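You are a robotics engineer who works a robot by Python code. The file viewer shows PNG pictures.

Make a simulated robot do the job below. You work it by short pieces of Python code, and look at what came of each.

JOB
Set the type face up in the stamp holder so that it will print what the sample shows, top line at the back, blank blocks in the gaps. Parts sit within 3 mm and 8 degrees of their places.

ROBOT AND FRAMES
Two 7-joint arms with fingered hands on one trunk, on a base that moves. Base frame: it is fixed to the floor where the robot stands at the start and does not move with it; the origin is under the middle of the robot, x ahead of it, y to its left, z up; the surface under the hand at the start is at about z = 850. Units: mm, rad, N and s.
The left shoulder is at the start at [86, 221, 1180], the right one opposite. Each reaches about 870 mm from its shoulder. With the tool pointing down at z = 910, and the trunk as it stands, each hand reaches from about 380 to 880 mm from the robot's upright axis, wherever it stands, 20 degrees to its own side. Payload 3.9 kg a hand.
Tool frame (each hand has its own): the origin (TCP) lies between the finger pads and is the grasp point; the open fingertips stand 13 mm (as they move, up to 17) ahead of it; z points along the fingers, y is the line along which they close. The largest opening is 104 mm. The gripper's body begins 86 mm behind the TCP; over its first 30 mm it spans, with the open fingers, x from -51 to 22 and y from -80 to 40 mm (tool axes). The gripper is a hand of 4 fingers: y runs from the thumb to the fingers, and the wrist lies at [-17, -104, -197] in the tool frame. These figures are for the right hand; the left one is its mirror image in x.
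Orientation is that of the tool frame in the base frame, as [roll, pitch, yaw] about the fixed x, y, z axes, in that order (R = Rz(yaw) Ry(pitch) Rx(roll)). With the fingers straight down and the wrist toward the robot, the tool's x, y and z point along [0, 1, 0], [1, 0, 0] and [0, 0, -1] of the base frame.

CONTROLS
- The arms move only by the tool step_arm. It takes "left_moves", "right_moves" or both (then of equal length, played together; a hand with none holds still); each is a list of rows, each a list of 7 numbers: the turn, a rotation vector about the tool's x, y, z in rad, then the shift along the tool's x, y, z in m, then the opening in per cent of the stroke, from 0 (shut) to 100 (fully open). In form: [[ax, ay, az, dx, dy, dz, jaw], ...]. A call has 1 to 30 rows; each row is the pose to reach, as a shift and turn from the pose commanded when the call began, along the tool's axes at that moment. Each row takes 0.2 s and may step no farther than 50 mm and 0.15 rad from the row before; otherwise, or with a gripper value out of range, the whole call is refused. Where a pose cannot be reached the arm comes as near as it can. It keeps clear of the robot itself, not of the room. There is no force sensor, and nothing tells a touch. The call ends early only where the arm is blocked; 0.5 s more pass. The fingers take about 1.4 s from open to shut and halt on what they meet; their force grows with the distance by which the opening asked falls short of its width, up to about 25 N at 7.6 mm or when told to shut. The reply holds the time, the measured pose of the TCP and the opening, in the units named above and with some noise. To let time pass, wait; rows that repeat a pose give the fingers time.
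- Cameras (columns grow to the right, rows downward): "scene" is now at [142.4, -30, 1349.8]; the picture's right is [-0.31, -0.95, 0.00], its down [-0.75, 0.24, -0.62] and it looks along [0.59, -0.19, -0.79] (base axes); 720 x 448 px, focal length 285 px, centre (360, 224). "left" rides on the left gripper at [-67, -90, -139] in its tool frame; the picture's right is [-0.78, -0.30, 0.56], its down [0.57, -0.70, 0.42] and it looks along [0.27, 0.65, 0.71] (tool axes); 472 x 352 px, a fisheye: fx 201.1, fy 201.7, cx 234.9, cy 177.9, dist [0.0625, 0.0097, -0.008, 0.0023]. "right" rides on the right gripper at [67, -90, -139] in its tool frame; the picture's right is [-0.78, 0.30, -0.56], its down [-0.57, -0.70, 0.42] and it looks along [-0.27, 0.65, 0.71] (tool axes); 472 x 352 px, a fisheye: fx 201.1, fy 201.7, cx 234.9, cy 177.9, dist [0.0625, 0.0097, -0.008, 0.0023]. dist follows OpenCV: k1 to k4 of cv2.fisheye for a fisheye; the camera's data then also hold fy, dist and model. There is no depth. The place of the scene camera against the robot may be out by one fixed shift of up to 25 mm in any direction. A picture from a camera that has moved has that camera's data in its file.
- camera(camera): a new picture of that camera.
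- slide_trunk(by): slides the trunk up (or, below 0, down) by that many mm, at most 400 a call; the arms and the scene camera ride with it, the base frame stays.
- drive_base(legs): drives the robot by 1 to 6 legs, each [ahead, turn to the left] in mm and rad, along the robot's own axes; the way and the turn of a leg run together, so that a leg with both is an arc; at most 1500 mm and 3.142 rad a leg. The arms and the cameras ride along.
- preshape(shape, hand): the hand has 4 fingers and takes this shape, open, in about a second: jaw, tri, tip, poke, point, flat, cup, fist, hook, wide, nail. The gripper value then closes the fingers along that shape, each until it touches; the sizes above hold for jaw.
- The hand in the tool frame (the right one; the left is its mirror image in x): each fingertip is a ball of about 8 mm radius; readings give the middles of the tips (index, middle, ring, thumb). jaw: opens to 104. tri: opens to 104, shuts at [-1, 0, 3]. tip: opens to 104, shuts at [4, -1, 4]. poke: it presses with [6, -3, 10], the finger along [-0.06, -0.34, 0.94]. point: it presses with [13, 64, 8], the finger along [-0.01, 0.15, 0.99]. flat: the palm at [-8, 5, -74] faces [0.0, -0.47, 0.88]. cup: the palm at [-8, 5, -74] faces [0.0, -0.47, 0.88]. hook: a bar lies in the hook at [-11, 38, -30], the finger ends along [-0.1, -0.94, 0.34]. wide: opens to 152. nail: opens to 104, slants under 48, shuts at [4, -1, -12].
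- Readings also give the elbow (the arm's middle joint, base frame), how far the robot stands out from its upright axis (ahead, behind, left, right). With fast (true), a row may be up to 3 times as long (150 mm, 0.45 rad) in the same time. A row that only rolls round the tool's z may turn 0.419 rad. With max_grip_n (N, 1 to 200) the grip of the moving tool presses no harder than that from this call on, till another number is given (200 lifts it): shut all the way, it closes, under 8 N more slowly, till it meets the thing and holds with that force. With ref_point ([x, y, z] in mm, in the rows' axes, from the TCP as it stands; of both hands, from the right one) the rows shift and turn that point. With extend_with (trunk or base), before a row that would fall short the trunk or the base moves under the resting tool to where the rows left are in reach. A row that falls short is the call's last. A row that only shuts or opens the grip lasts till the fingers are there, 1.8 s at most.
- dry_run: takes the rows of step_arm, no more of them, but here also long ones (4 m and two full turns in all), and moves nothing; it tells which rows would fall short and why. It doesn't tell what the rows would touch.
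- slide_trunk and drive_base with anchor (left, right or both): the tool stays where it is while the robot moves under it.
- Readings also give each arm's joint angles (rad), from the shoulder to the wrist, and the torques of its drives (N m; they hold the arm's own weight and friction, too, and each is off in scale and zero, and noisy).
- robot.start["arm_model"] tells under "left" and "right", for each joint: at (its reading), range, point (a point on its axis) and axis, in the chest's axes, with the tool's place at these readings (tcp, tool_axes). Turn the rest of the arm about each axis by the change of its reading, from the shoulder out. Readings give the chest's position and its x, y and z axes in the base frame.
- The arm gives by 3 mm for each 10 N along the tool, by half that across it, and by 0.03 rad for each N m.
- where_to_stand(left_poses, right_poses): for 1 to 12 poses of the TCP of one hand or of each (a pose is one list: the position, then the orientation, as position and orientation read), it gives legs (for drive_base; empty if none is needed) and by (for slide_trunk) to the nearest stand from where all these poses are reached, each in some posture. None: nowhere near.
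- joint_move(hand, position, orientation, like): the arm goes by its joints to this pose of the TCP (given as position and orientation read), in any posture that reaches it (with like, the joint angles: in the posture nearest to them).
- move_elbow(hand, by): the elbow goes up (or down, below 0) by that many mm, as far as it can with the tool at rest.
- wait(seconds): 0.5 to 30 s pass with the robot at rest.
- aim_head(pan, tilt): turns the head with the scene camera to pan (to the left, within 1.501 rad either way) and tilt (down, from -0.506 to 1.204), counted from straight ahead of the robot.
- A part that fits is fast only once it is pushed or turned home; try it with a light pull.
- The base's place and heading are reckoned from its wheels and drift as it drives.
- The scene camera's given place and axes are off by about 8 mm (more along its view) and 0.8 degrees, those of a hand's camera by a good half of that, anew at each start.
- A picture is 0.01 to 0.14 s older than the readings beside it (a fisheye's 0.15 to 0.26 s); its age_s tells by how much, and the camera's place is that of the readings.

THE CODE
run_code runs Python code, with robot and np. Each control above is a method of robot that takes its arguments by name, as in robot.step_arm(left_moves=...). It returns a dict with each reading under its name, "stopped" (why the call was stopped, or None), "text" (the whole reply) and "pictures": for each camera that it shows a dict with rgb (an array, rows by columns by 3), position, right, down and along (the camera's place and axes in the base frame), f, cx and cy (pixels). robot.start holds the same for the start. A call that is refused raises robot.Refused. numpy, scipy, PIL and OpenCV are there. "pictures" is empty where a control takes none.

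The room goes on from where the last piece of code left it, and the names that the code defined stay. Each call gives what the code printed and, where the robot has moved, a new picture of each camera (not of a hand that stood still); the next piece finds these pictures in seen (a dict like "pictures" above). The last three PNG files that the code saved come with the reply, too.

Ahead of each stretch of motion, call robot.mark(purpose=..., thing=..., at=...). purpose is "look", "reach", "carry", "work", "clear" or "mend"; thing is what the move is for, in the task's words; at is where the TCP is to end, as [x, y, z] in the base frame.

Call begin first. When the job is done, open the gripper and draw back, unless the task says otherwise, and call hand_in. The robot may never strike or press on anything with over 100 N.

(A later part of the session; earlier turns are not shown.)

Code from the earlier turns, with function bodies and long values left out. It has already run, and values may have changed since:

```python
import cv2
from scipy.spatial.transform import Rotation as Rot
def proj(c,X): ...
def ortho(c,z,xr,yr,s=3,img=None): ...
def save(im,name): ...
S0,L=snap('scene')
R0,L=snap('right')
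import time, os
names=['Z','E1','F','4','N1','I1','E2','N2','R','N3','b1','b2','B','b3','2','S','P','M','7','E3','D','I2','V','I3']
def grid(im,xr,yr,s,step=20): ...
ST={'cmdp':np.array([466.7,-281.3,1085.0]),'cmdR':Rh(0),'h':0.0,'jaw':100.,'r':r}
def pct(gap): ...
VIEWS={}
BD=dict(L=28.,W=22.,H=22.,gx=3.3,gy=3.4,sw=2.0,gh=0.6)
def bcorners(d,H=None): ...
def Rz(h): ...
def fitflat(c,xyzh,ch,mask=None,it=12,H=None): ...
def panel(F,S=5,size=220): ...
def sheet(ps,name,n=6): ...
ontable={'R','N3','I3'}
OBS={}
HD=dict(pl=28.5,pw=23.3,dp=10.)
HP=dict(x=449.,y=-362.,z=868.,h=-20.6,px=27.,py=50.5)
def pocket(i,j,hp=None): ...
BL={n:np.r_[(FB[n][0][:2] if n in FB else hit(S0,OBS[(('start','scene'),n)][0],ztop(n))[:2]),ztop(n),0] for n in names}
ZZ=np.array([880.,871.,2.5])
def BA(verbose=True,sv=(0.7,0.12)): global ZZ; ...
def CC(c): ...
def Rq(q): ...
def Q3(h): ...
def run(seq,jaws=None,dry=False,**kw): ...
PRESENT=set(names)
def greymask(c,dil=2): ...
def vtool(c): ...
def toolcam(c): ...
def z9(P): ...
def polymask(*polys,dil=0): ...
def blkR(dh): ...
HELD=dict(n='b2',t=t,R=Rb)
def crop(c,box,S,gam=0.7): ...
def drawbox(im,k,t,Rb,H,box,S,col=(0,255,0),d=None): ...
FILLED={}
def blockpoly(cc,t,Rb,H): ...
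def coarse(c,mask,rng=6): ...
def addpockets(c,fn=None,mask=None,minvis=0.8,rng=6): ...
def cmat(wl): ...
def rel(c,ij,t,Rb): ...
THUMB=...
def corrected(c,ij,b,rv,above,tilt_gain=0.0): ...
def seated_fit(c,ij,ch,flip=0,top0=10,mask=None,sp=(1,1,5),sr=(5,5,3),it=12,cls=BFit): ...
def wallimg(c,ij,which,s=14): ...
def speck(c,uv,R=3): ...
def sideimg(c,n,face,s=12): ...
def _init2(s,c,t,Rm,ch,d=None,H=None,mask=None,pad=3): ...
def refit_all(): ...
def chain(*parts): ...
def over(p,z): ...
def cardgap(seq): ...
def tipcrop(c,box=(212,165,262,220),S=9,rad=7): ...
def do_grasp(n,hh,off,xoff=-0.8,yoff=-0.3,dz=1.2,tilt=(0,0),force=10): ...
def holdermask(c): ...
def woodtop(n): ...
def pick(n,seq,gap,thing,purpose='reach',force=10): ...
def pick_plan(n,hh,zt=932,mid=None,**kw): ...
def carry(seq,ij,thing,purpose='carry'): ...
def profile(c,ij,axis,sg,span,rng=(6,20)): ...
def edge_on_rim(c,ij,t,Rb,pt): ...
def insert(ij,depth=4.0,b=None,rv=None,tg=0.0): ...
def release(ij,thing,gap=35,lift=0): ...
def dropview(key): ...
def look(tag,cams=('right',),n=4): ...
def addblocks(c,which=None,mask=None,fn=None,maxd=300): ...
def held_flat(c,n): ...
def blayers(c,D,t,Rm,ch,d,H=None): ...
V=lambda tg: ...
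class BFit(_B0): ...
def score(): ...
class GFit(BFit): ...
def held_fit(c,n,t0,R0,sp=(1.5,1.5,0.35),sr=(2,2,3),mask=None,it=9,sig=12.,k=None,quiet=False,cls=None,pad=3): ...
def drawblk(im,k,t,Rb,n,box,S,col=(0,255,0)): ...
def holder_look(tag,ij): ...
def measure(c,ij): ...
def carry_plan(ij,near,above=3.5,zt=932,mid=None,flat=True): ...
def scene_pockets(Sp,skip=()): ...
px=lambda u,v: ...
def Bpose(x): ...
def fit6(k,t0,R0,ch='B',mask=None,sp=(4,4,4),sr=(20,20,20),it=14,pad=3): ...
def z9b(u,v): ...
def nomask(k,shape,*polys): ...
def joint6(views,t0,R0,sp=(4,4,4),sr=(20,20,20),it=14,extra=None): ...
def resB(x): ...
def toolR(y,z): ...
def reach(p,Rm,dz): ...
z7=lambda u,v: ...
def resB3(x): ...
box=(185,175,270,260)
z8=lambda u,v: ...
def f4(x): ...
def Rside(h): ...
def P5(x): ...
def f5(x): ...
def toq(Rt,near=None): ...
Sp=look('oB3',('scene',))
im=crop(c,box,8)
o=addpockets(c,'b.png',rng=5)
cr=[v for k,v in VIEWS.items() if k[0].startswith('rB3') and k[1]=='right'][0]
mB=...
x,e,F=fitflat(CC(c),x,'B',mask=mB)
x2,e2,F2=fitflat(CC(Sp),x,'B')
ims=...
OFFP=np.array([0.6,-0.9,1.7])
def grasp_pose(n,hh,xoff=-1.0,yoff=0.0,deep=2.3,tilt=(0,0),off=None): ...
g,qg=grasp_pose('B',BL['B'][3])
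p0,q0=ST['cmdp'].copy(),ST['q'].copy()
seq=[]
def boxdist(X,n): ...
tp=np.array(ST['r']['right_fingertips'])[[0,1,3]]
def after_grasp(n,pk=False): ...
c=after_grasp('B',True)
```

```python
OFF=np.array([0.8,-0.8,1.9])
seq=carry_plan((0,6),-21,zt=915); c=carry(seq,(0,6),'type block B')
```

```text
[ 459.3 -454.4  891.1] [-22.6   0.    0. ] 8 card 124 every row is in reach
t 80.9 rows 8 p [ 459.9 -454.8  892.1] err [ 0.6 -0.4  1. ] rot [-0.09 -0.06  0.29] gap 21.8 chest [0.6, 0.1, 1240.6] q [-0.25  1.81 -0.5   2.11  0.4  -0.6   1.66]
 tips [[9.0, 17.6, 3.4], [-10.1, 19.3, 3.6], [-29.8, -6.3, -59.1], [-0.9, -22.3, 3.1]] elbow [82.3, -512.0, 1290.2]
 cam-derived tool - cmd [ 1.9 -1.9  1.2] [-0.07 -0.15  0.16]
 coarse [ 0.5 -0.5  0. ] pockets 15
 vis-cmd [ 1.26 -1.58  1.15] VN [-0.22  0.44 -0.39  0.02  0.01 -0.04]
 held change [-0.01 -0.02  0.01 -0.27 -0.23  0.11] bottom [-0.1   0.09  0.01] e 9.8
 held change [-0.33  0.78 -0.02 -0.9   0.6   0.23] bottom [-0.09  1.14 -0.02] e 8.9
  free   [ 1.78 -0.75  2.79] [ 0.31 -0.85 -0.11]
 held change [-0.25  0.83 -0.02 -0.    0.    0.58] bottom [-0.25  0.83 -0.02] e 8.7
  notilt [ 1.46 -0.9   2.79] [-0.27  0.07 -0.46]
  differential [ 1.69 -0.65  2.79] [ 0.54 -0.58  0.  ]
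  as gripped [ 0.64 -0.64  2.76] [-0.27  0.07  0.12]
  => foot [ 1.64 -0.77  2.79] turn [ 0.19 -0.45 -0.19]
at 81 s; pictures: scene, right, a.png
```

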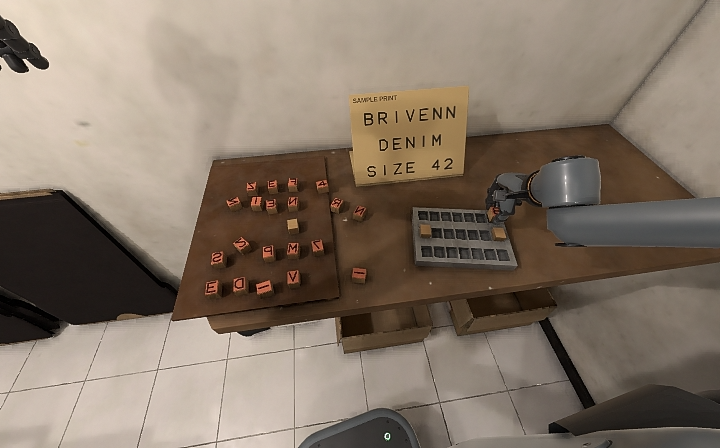

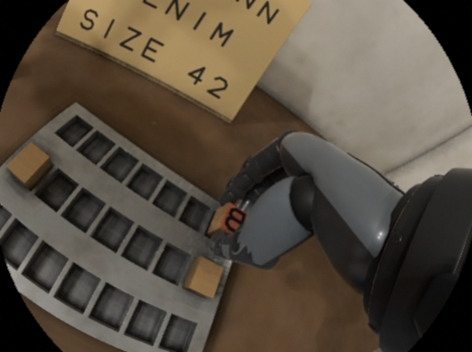

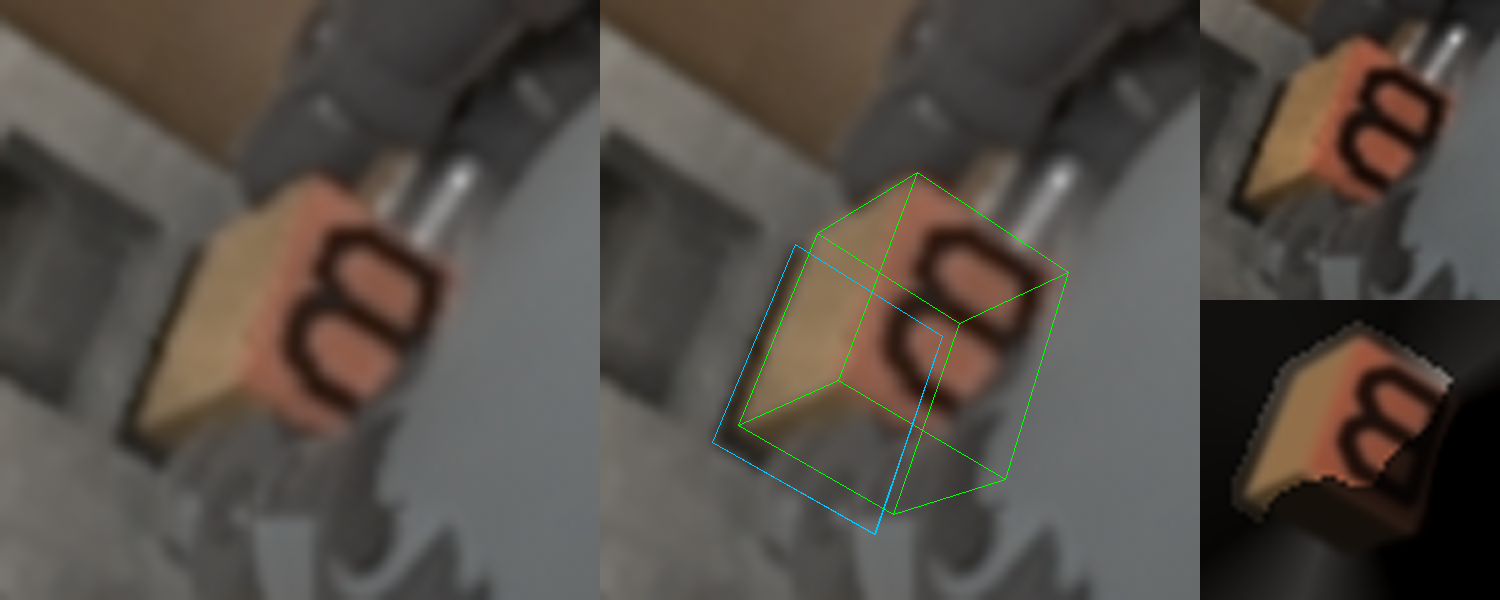

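```python
def insert(ij,depth=4.0,b=None,rv=None,tg=0.0):
    c=HELD['c']; b=HELD['b'] if b is None else np.array(b,float); rv=HELD['rv'] if rv is None else np.array(rv,float); n=HELD['n']
    p1,q1=corrected(c,ij,b,rv,min(2.2,b[2]-0.4),tg); p2,q2=corrected(c,ij,b,rv,-depth,tg); base=vtool(c)[0]-c['cmd'][0]
    r=run([(p1,q1),(p1+(p2-p1)*0.35,q2),(p2,q2)]); c=look('i_'+n); addpockets(c,rng=2.5); BA(False)
    return icheck(c,ij,base)
def icheck(c,ij,base):
    n=HELD['n']; c0=HELD['c']; d=vtool(c)[0]-ST['cmdp']-base
    # shift of the block's upper part in the hand picture
    k=toolcam(c); T_,_=bcorners(BD); m=polymask(proj(k,T_@HELD['R2'].T+HELD['t2']),dil=1)&~polymask(THUMB); box=(205,190,260,245); sl=np.s_[box[1]:box[3],box[0]:box[2]]
    g=lambda q:cv2.GaussianBlur((q['rgb'][...,0]*1.5-q['rgb'][...,2])[sl].astype(np.float32),(0,0),0.6)
    try: W=cv2.findTransformECC(g(c0),g(c),np.eye(2,3,dtype=np.float32),cv2.MOTION_TRANSLATION,(3,50,1e-4),m[sl].astype(np.uint8),1)[1][:,2]
    except Exception as e: W=np.array([9.,9.])
    fb,frv=rel(c,ij,HELD['t2'],HELD['R2']); print(' held back by',(Rz(HP['h']).T@d).round(2),'TCP over rim',round(vtool(c)[0][2]-HP['z'],1),'foot if unmoved',fb.round(2),frv.round(2),'shift px',W.round(2))
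    box=(190,180,265,255); save(np.hstack([drawblk(crop(q,box,9),k,HELD['t2'],HELD['R2'],n,box,9) for q in(c0,c)]),'a.png'); HELD.update(ci=c,short=d[2],shift=float(np.hypot(*W)),foot=fb,base=base); return c
c=insert((0,6),b=[1.45,-0.72,2.8])
```

```text
t 81.9 rows 3 p [ 458.9 -454.8  884.3] err [ 0.7 -1.7  0. ] rot [-0.09 -0.06  0.1 ] gap 22.4 chest [1.0, -0.3, 1240.6] q [-0.25  1.78 -0.51  2.1   0.39 -0.61  1.66]
 cam-derived tool - cmd [ 2.2 -1.5  1.4] [-0.   -0.05 -0.12]
 coarse [ 1.  -0.5  0. ] pockets 15
 held back by [-0.23  0.38  0.99] TCP over rim 16.0 foot if unmoved [-0.12  0.51 -2.99] [ 0.57 -0.48  0.03] shift px [ 0.68 -0.34]
at 82 s; pictures: scene, right, a.png
```

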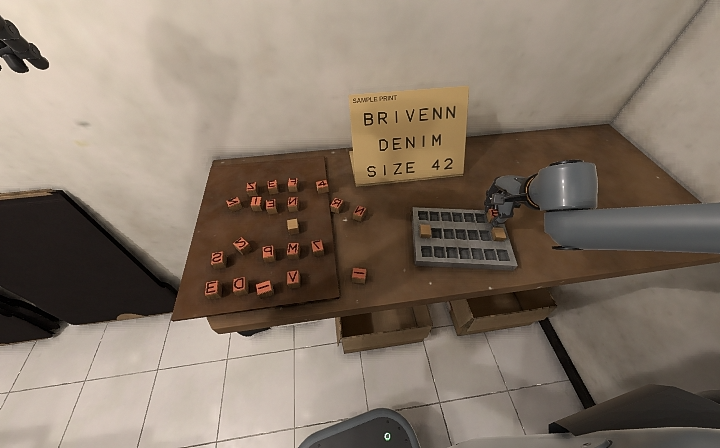

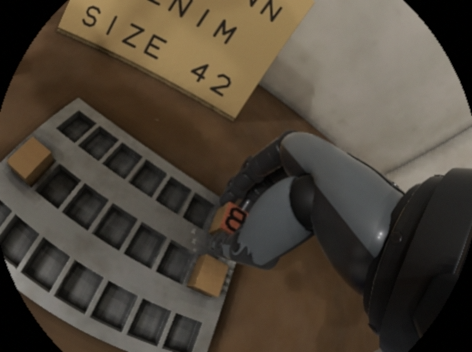

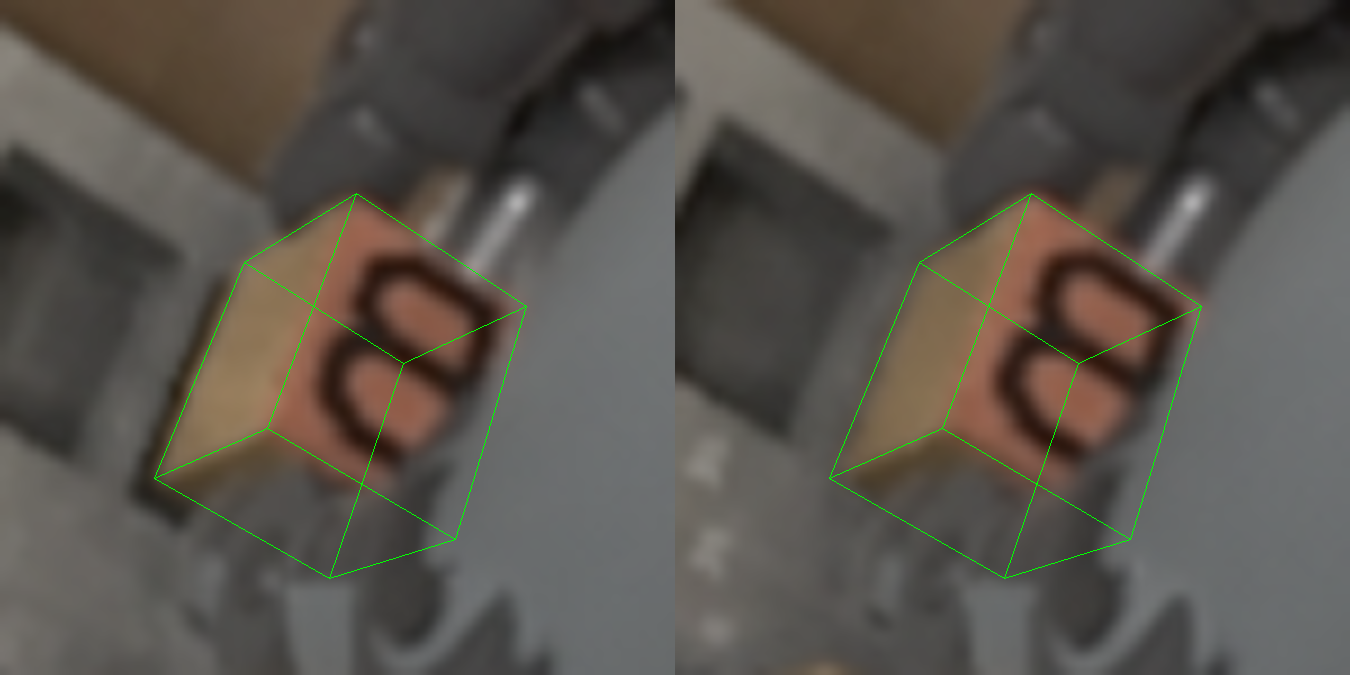

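```python
THO=np.r_[z9([(262,860),(320,790),(430,775),(480,745),(560,660),(610,555),(665,450),(800,310),(960,235)]),THUMB[12:]]
SEAT={}
def release(ij,thing,gap=31,lift=0):
    robot.mark(purpose='clear',thing=thing,at=(ST['cmdp']+[0,0,lift]).round().tolist())
    r=run([(ST['cmdp']+[0,0,lift],ST['q'])],[pct(gap)]); n=HELD['n']; c=look('o_'+n); FILLED[ij]=(n,HELD.get('flip',0)); addpockets(c,rng=2); BA(False)
    top=12.8 if n[0]=='b' else 14.8; ch=n[0]
    x,F=seated_fit(c,ij,ch,flip=HELD.get('flip',0),top0=top,mask=~polymask(THO if gap>28 else THUMB),sp=(.4,.4,5),sr=(2,2,3)); print(' seated: xy',x[:2].round(1),'top over rim',x[2].round(1),'tilt,turn',x[3:].round(1),'e',F.rms.round(1)); SEAT[ij]=x
    box=(190,180,265,255); im=crop(c,box,9); save(np.hstack([im,drawbox(im.copy(),CC(c),pocket(*ij)+[0,0,top],Rz(HP['h']),top,box,9)]),'a.png'); return c
c=release((0,6),'type block B'); print(ST['r']['right_fingertips'])
```

```text
t 83.3 rows 1 p [ 458.3 -453.8  885.3] err [ 0.1 -0.7  1. ] rot [-0.04  0.05  0.1 ] gap 31.0 chest [0.7, 0.0, 1240.6] q [-0.25  1.78 -0.51  2.1   0.39 -0.61  1.66]
 cam-derived tool - cmd [ 1.6 -1.2  1.2] [ 0.01 -0.01 -0.14]
 coarse [ 1.  -0.5  0. ] pockets 15
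 seated: xy [-0.2  0.1] top over rim 14.8 tilt,turn [ 0.4  0.  -0.6] e 9.9
[[9.1, 23.3, 4.5], [-10.3, 22.5, 4.1], [-29.6, -8.0, -54.2], [0.1, -24.9, 2.6]]
at 83 s; pictures: scene, right, a.png
```

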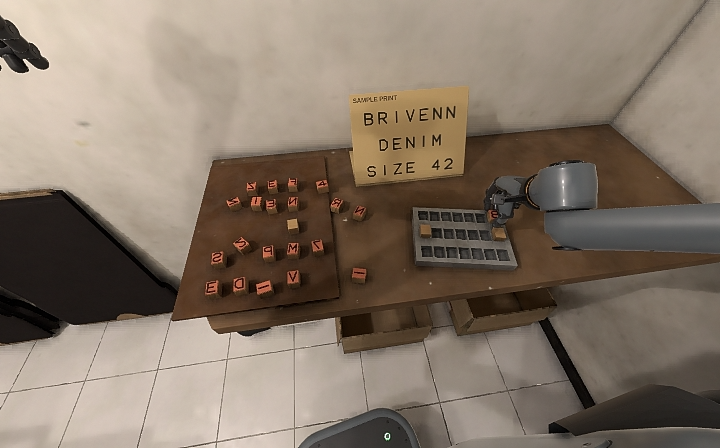

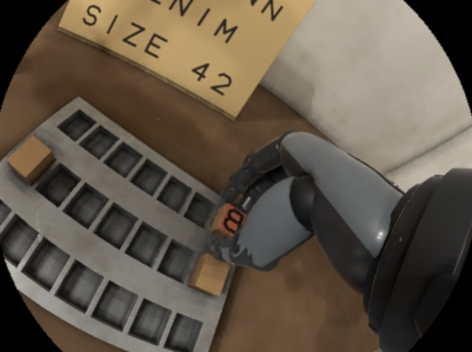

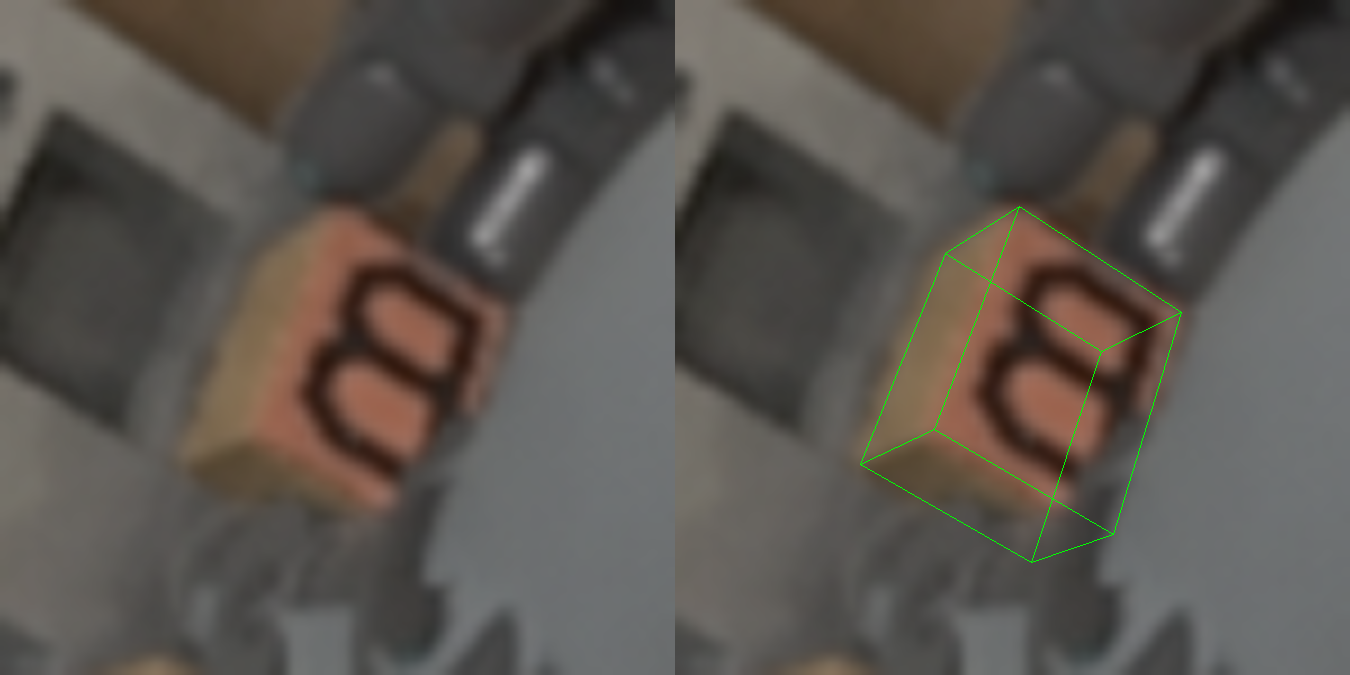

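```python
zb=ZZ[0]-22.5; xr,yr=(380,720),(-200,-40); ims=[]
cs=[v for k,v in VIEWS.items() if k[0].startswith('seeB2') and k[1]=='right'][0]
for cq in(R0,cs,S0):
    im=ortho(CC(cq),zb,xr,yr,3)*1.6; im=grid(im,xr,yr,3)
    def W(p): return (int((yr[1]-p[1])*3),int((xr[1]-p[0])*3))
    for n,hh in(('R',BL['R'][3]),('I3',BL['I3'][3])):
        P=np.array([W(BL[n][:3]+Rz(hh)@[a,b,0]) for a,b in((13.5,11),(13.5,-11),(-13.5,-11),(-13.5,11))]); cv2.polylines(im,[P],True,(0,255,0),1)
        for a,b in((-26,1),(24,10),(24,-10)): cv2.circle(im,W(BL[n][:3]+Rz(hh)@[a,b,0]),24,(0,200,255),1)
    ims.append(im)
save(np.hstack(ims),'a.png'); print(BL['R'],BL['I3'],zb)
```

```text
[ 617.25248632 -119.6460964   873.72039223  -39.21721316] [ 417.69321506 -113.27552224  873.72039223   64.3959272 ] 860.0248578679195
at 83 s; pictures: a.png
```

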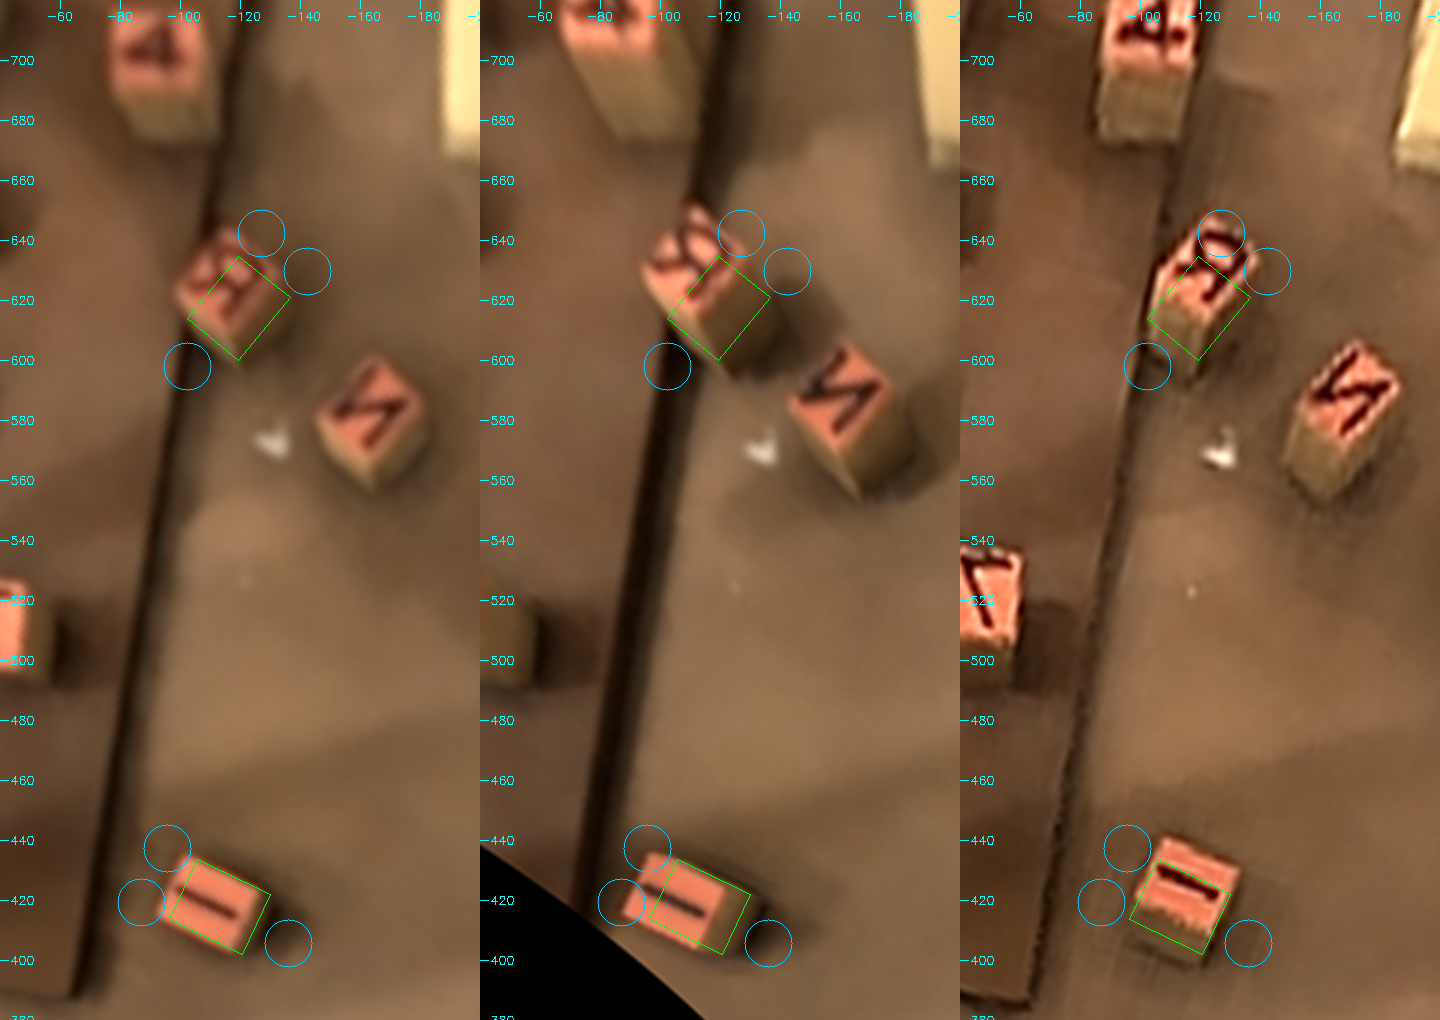

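```python
OFFP=np.array([0.9,-0.7,1.6])
def pick(n,seq,gap,thing,purpose='reach',force=3,pk=False):
    robot.mark(purpose=purpose,thing=thing,at=seq[-1][0].round().tolist())
    j=[ST['jaw']]*3+[pct(gap) if abs(pct(gap)-ST['jaw'])>3.2 else ST['jaw']]*(len(seq)-3)
    r=run(seq+[seq[-1]],j+[0],max_grip_n=force); return after_grasp(n,pk)
seq=pick_plan('R',BL['R'][3],zt=922,xoff=-1.0,yoff=-1.2,deep=1.8)
```

```text
[ 617.9 -118.9  868.3] [-39.2   0.    0. ] 16 card 38 every row is in reach
at 83 s; pictures: scene
```

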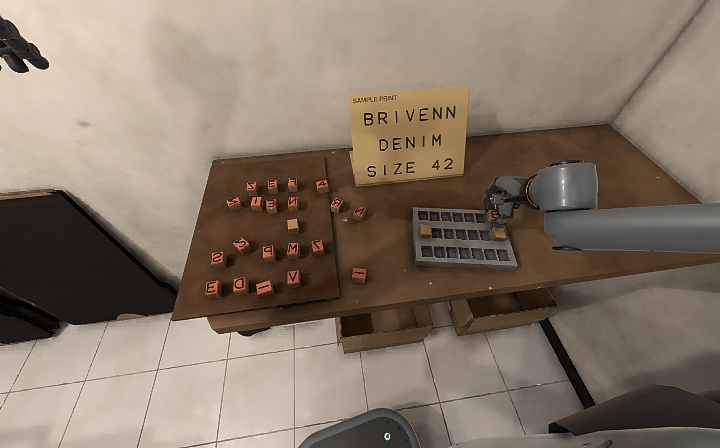

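```python
c=pick('R',seq,31,'type block R')
```

```text
t 87.7 rows 17 p [ 618.2 -119.7  869.9] err [ 0.3 -0.8  1.6] rot [-0.26 -0.05  0.15] gap 22.7 chest [1.5, -0.3, 1242.7] q [ 0.76  0.56 -1.06  1.58  0.29 -1.6   1.74]
 cam-derived tool - cmd [ 0.7 -0.8  1.6] [-0.14 -0.09 -0.01]
 tips [[8.8, 20.5, 4.3], [-11.0, 17.9, 4.5], [-29.6, -8.0, -54.2], [0.5, -21.6, 2.2]]
 marks 6 vis-cmd [ 1.7 -1.1  1.6]
R moved [ 0.1 -0.3  0.  -1.4] in tool [-1.1  -1.83 -3.87] dh -1.5 e 11.5
at 88 s; pictures: scene, right, a.png
```

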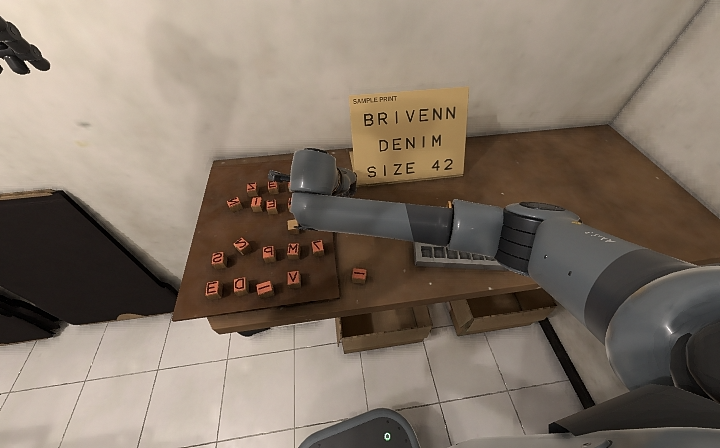

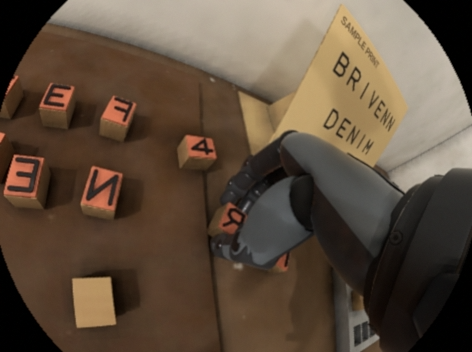

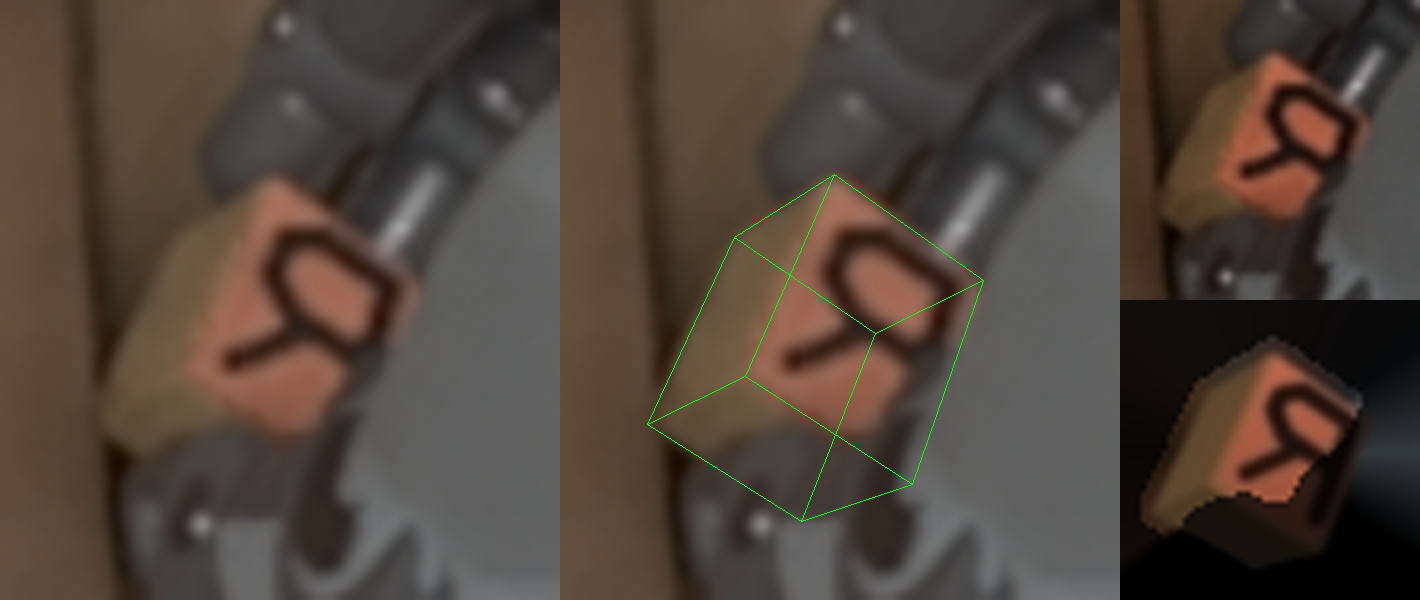

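```python
OFF=np.array([1.1,-1.2,1.5])
def measure(c,ij):
    n=HELD['n']; cc=CC(c); t,R=HELD['t'],HELD['R']; cls=BFit if any((ij[0],ij[1]+d) in FILLED for d in(-1,)) else GFit
    if 'x0' not in HELD: HELD['x0']=held_fit(HELD['cg'],n,t,R,cls=BFit,quiet=True)[2].x
    mask=~polymask(THUMB)
    if (ij[0],ij[1]-1) in FILLED: mask&=~polymask(blockpoly(cc,pocket(ij[0],ij[1]-1)+[0,0,15.5],Rz(HP['h']),15.5),dil=1)
    ta,Ra,Fa=held_fit(c,n,t,R,cls=cls,mask=mask); A=rel(c,ij,ta,Ra); print('  free  ',*[v.round(2) for v in A])
    tb,Rb,Fb=held_fit(c,n,t,R,sr=(.01,.01,3),cls=cls,mask=mask,quiet=True); Bq=rel(c,ij,tb,Rb); print('  notilt',*[v.round(2) for v in Bq])
    dx=Fa.x-HELD['x0']; td,Rd=t+dx[:3],Rot.from_rotvec(np.radians(dx[3:])).as_matrix()@R; D=rel(c,ij,td,Rd); print('  differential',*[v.round(2) for v in D])
    print('  as gripped',*[v.round(2) for v in rel(c,ij,t,R)])
    HELD.update(t2=td,R2=Rd,b=(A[0]+Bq[0]+D[0])/3,rv=(A[1]+Bq[1]+D[1])/3,c=c,spread=float(np.ptp([A[0][:2],Bq[0][:2],D[0][:2]],axis=0).max()),dx=dx); print('  => foot',HELD['b'].round(2),'turn',HELD['rv'].round(2))
    box=(190,180,265,255); im=crop(c,box,8); im2=drawblk(im.copy(),toolcam(c),td,Rd,n,box,8); drawbox(im2,CC(c),pocket(*ij),Rz(HP['h']),0.01,box,8,(0,200,255),dict(L=HD['pl'],W=HD['pw']))
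    save(np.hstack([im,im2,cv2.resize(panel(Fa,size=300),(300,600))]),'b.png'); return c
seq=carry_plan((0,5),-21,zt=925); c=carry(seq,(0,5),'type block R')
```

```text
[ 468.9 -429.5  891.1] [-19.9   0.    0. ] 13 card 42 every row is in reach
t 90.8 rows 13 p [ 469.4 -430.7  892.1] err [ 0.5 -1.2  1. ] rot [ 0.11  0.3  -0.17] gap 23.3 chest [-0.0, 0.5, 1241.5] q [-0.2   1.7  -0.48  2.14  0.46 -0.7   1.52]
 tips [[8.4, 19.3, 2.0], [-11.0, 17.9, 4.5], [-30.3, -6.3, -58.3], [-0.6, -21.5, 3.6]] elbow [79.0, -509.3, 1261.0]
 cam-derived tool - cmd [-0.6 -1.1  1.2] [ 0.05  0.3  -0.38]
 coarse [-1.  0.  0.] pockets 15
 vis-cmd [ 0.34 -1.24  1.21] VN [ 0.07 -0.45  0.46 -0.1  -0.02  0.  ]
 held change [-0.39  0.81 -0.01 -1.22  1.04  1.93] bottom [ 0.01  1.3  -0.01] e 7.6
  free   [ 0.52 -0.29  3.22] [ 1.01 -0.83 -2.26]
  notilt [-0.01 -0.57  3.36] [-0.05  0.36 -2.4 ]
  differential [-0.24 -0.17  3.26] [ 1.63  1.55 -2.19]
  as gripped [-0.78 -0.33  3.21] [-0.05  0.36 -0.33]
  => foot [ 0.09 -0.34  3.28] turn [ 0.86  0.36 -2.28]
at 91 s; pictures: scene, right, b.png
```

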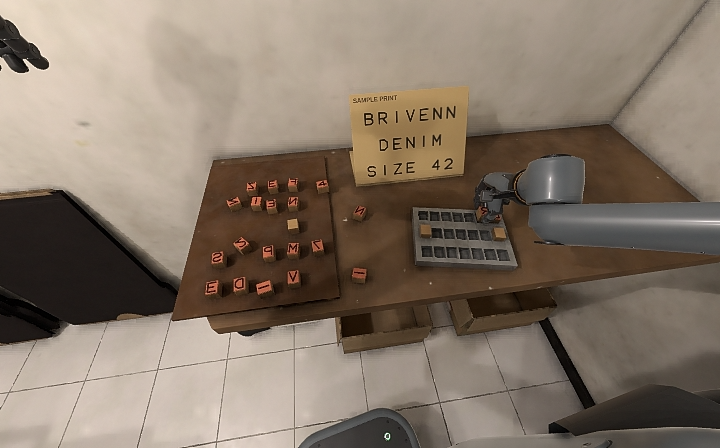

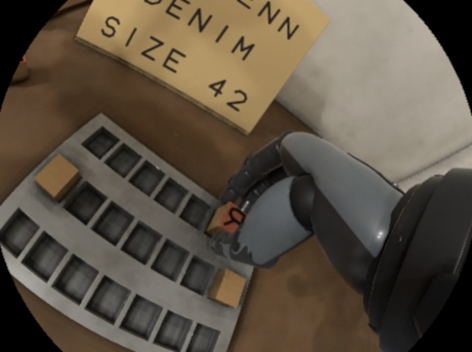

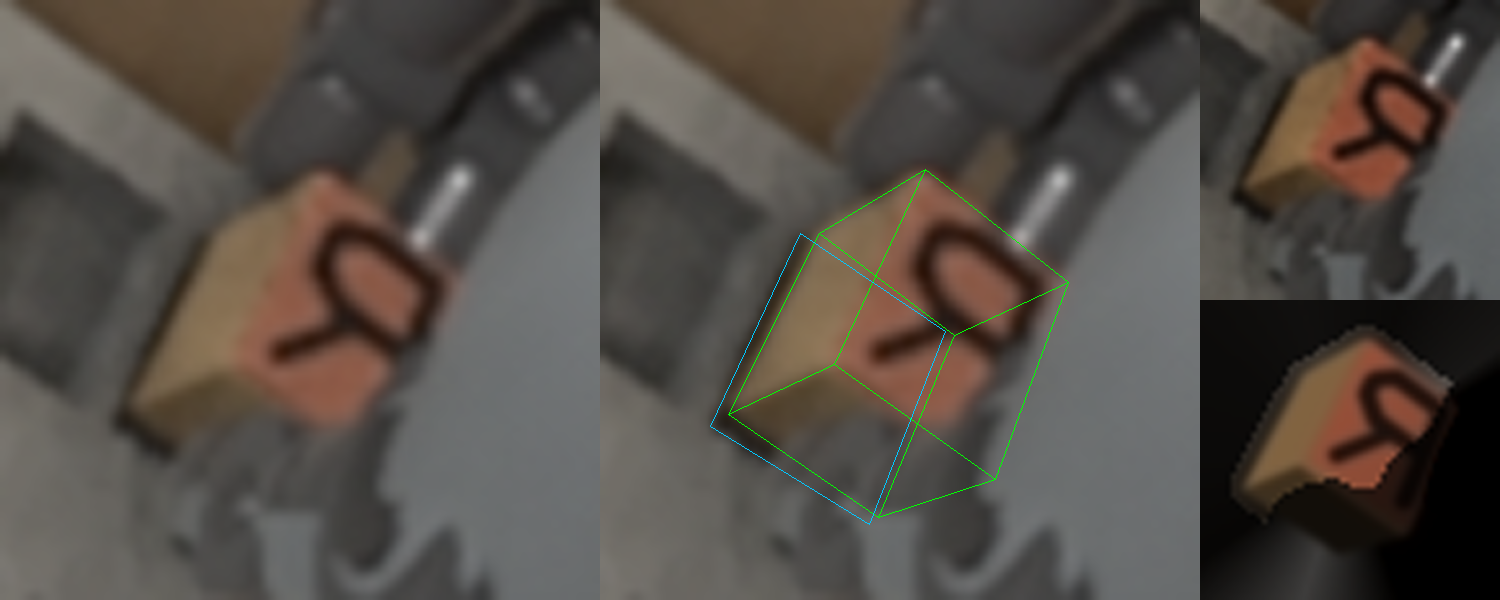

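```python
def went_in(): return HELD['foot'][2]+1.35*HELD['shift']<-1.5
def put(ij,thing,gap=31,**kw):
    insert(ij,**kw); os.replace('a.png','c.png')
    if went_in(): release(ij,thing,gap); return True
    print('NOT IN'); return False
put((0,5),'type block R',b=[0.15,-0.35,3.28])
```

```text
t 91.6 rows 3 p [ 469.  -431.3  885. ] err [ 0.1 -2.3  1.2] rot [ 0.04 -0.05  0.07] gap 23.4 chest [0.2, -0.0, 1241.5] q [-0.21  1.69 -0.49  2.12  0.43 -0.65  1.5 ]
 cam-derived tool - cmd [ 0.7 -1.8  1.5] [-0.02  0.    0.02]
 coarse [-0.5 -1.   0. ] pockets 15
 held back by [0.41 0.34 1.5 ] TCP over rim 16.1 foot if unmoved [ 0.11  0.57 -2.51] [1.7  1.31 0.43] shift px [0.2 0.3]
t 92.8 rows 1 p [ 468.9 -431.2  885.2] err [ 0.  -2.2  1.4] rot [ 0.04 -0.05  0.07] gap 31.4 chest [0.1, 0.2, 1241.5] q [-0.21  1.69 -0.49  2.12  0.43 -0.65  1.5 ]
 cam-derived tool - cmd [ 0.5 -1.6  1.8] [-0.03 -0.02 -0.01]
 coarse [0.5 0.  0. ] pockets 15
 seated: xy [-0.2 -0.5] top over rim 15.1 tilt,turn [-0.3 -0.7  0.3] e 10.0
at 93 s; pictures: scene, right, c.png, a.png
```

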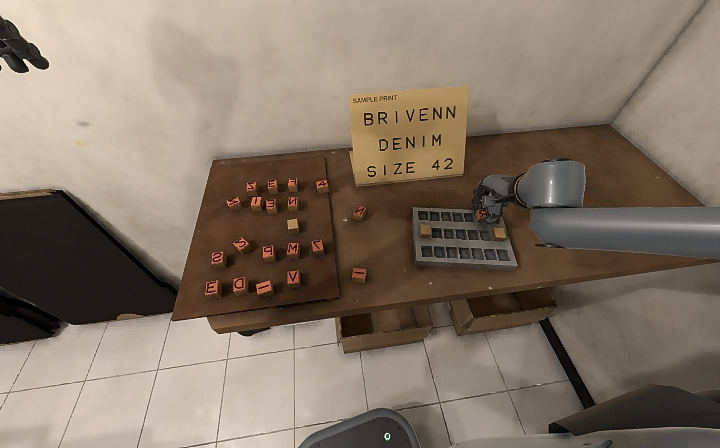

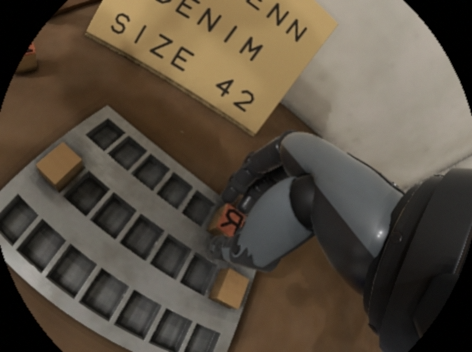

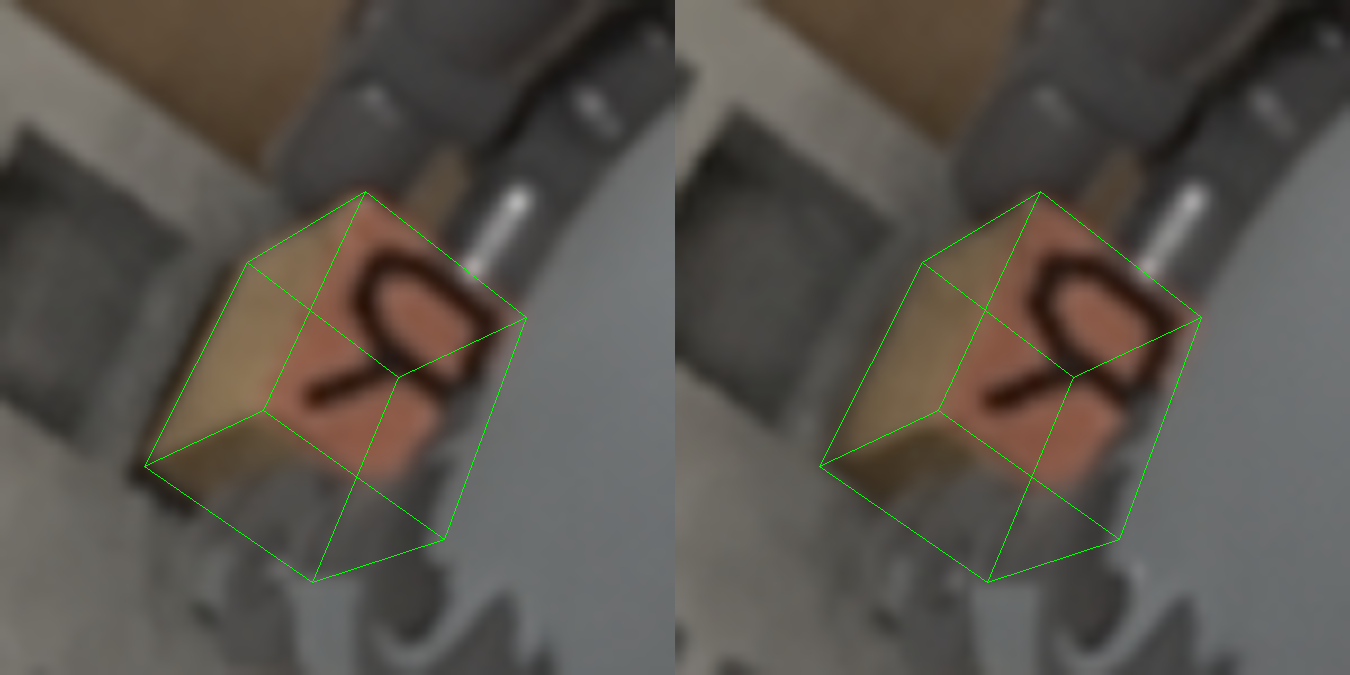

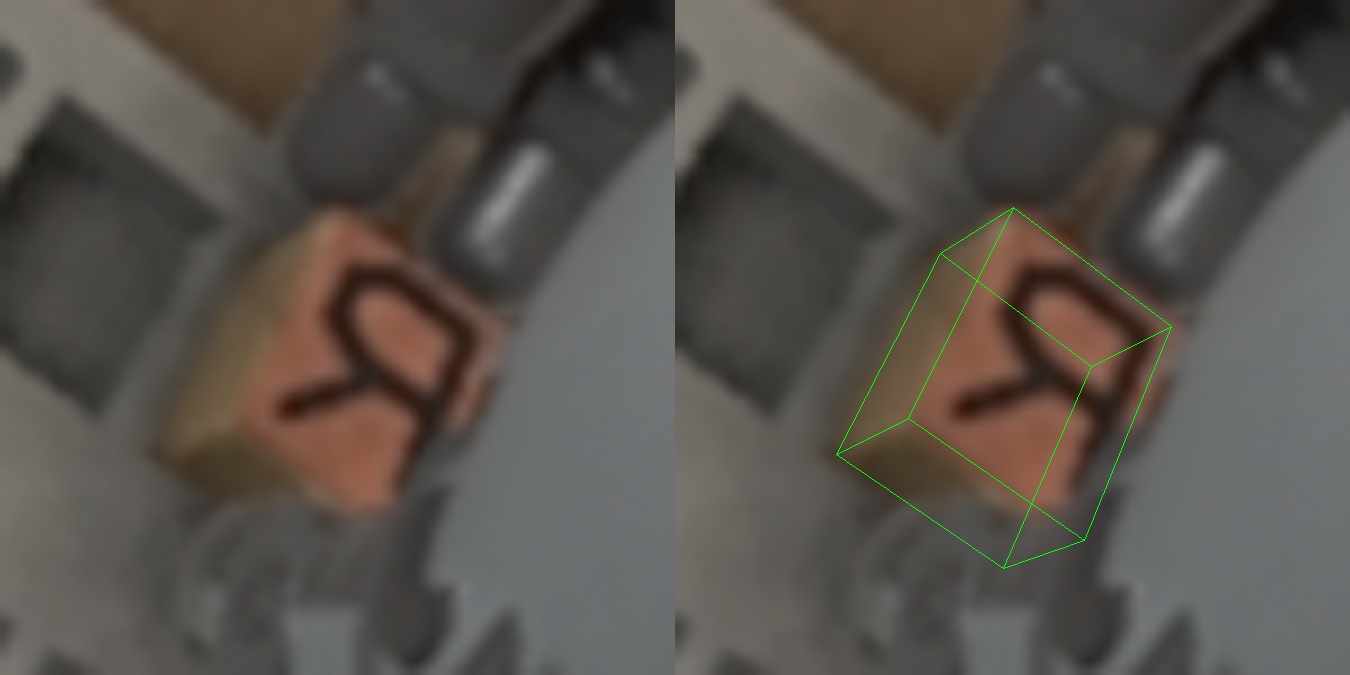

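```python
BIAS=np.array([0.1,0.3,0.])   # the arm ends this far off after the last small step down
def job(n,ij,thing,hh=None,near=-21,flip=0,gap=34,ogap=31,zt=928,above=3.5,pk={},ck={},stop=False):
    hh=BL[n][3] if hh is None else hh; kw=dict(xoff=-1.0,yoff=-1.2,deep=2.0); kw.update(pk)
    seq=pick_plan(n,hh,zt=zt,**kw)
    if 'every row' not in run(seq,dry=True) or cardgap(seq)<15: print('NO REACH'); return
    pick(n,seq,gap,thing); HELD['flip']=flip; t=HELD['t']; top=t[2]+(0 if n[0]=='b' else 2)
    if ST['r']['right_finger_gap']<12 or abs(t[0]+1)>2.3 or abs(t[1]+1.2)>2.6 or not -3.8<top<-0.6: print('CHECK GRIP'); return
    os.replace('a.png','g.png')
    return finish(ij,thing,near,ogap,zt,above,ck,stop)
def finish(ij,thing,near=-21,ogap=31,zt=928,above=3.5,ck={},stop=False):
    seq=carry_plan(ij,near,zt=zt,above=above,**ck)
    if 'every row' not in run(seq,dry=True) or cardgap(seq)<15: print('NO REACH'); return
    if carry(seq,ij,thing) is None: return
    if stop or HELD['spread']>1.0 or np.abs(HELD['b'][:2]).max()>3 or np.abs(HELD['rv']).max()>5: print('CHECK HOVER'); return
    return put(ij,thing,ogap,b=HELD['b']+BIAS,depth=4.8)
t00=time.time(); job('I1',(0,4),'type block I'); print(time.time()-t00)
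```

```text
[676.4  67.4 877.1] [-13.7   0.    0. ] 19 card 76 every row is in reach
t 97.8 rows 20 p [677.2  66.6 878.5] err [ 0.8 -0.8  1.4] rot [ 0.16 -0.07 -0.22] gap 25.3 chest [0.1, 0.7, 1242.8] q [ 1.06  0.12 -1.17  1.02  0.38 -1.27  1.44]
 cam-derived tool - cmd [ 1.9 -1.3  1.3] [ 0.12 -0.13 -0.25]
 tips [[9.3, 19.7, 4.6], [-10.9, 18.6, 5.2], [-29.8, -7.1, -53.4], [0.3, -22.1, 3.4]]
 marks 3 vis-cmd [ 1.5 -1.   1.3]
I1 moved [ 0.4 -0.5  0.  -2.1] in tool [-1.29 -1.29 -4.3 ] dh -1.8 e 9.0
[ 478.2 -404.   890.7] [-19.5   0.    0. ] 17 card 78 every row is in reach
t 101.6 rows 17 p [ 477.7 -404.1  891.3] err [-0.5 -0.1  0.6] rot [0.01 0.21 0.13] gap 21.4 chest [0.3, 0.1, 1243.5] q [-0.11  1.59 -0.52  2.15  0.45 -0.81  1.45]
 tips [[9.3, 19.7, 4.6], [-11.3, 19.2, 5.3], [-30.3, -6.0, -58.8], [-1.6, -21.0, 2.8]] elbow [85.1, -514.1, 1231.9]
 cam-derived tool - cmd [ 1.1 -1.9  1.9] [-0.13  0.16  0.02]
 coarse [ 0.  -0.5  0. ] pockets 14
 vis-cmd [ 1.06 -1.68  1.54] VN [-0.28  0.03  0.15  0.03  0.02 -0.02]
 held change [-0.17  0.61  0.04  0.79 -0.18  0.38] bottom [-0.25  0.29  0.04] e 5.9
  free   [ 0.39 -0.8   3.51] [-0.52  0.95 -0.38]
  notilt [ 0.65 -0.75  3.46] [-0.31  0.16 -0.15]
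  differential [ 0.55 -0.64  3.57] [-0.13  0.3  -0.13]
  as gripped [ 0.08 -0.57  3.54] [-0.31  0.16 -0.01]
  => foot [ 0.53 -0.73  3.51] turn [-0.32  0.47 -0.22]
t 102.5 rows 3 p [ 477.9 -403.4  885.4] err [ 0.1 -0.1  3.1] rot [ 0.01  0.21 -0.1 ] gap 23.1 chest [0.4, -0.0, 1243.5] q [-0.11  1.56 -0.54  2.14  0.43 -0.81  1.45]
 cam-derived tool - cmd [-0.1 -3.1  1.9] [-0.11  0.19 -0.3 ]
 coarse [-1.5 -1.5  0. ] pockets 14
 held back by [-0.26  0.06  2.12] TCP over rim 15.6 foot if unmoved [-0.26 -0.05 -2.6 ] [-0.03  0.24 -0.19] shift px [0.11 0.01]
t 103.8 rows 1 p [ 477.9 -402.9  885.2] err [0.1 0.4 2.9] rot [ 0.01  0.21 -0.1 ] gap 31.0 chest [0.3, 0.3, 1243.4] q [-0.11  1.56 -0.54  2.14  0.43 -0.81  1.45]
 cam-derived tool - cmd [-0.1 -2.6  1.8] [-0.09  0.19 -0.28]
 coarse [-1.  -1.5  0. ] pockets 14
 seated: xy [-0.  -0.1] top over rim 15.4 tilt,turn [-0.9  1.1 -2.3] e 7.9
180.46767210960388
at 104 s; pictures: scene, right, b.png, c.png, a.png
```

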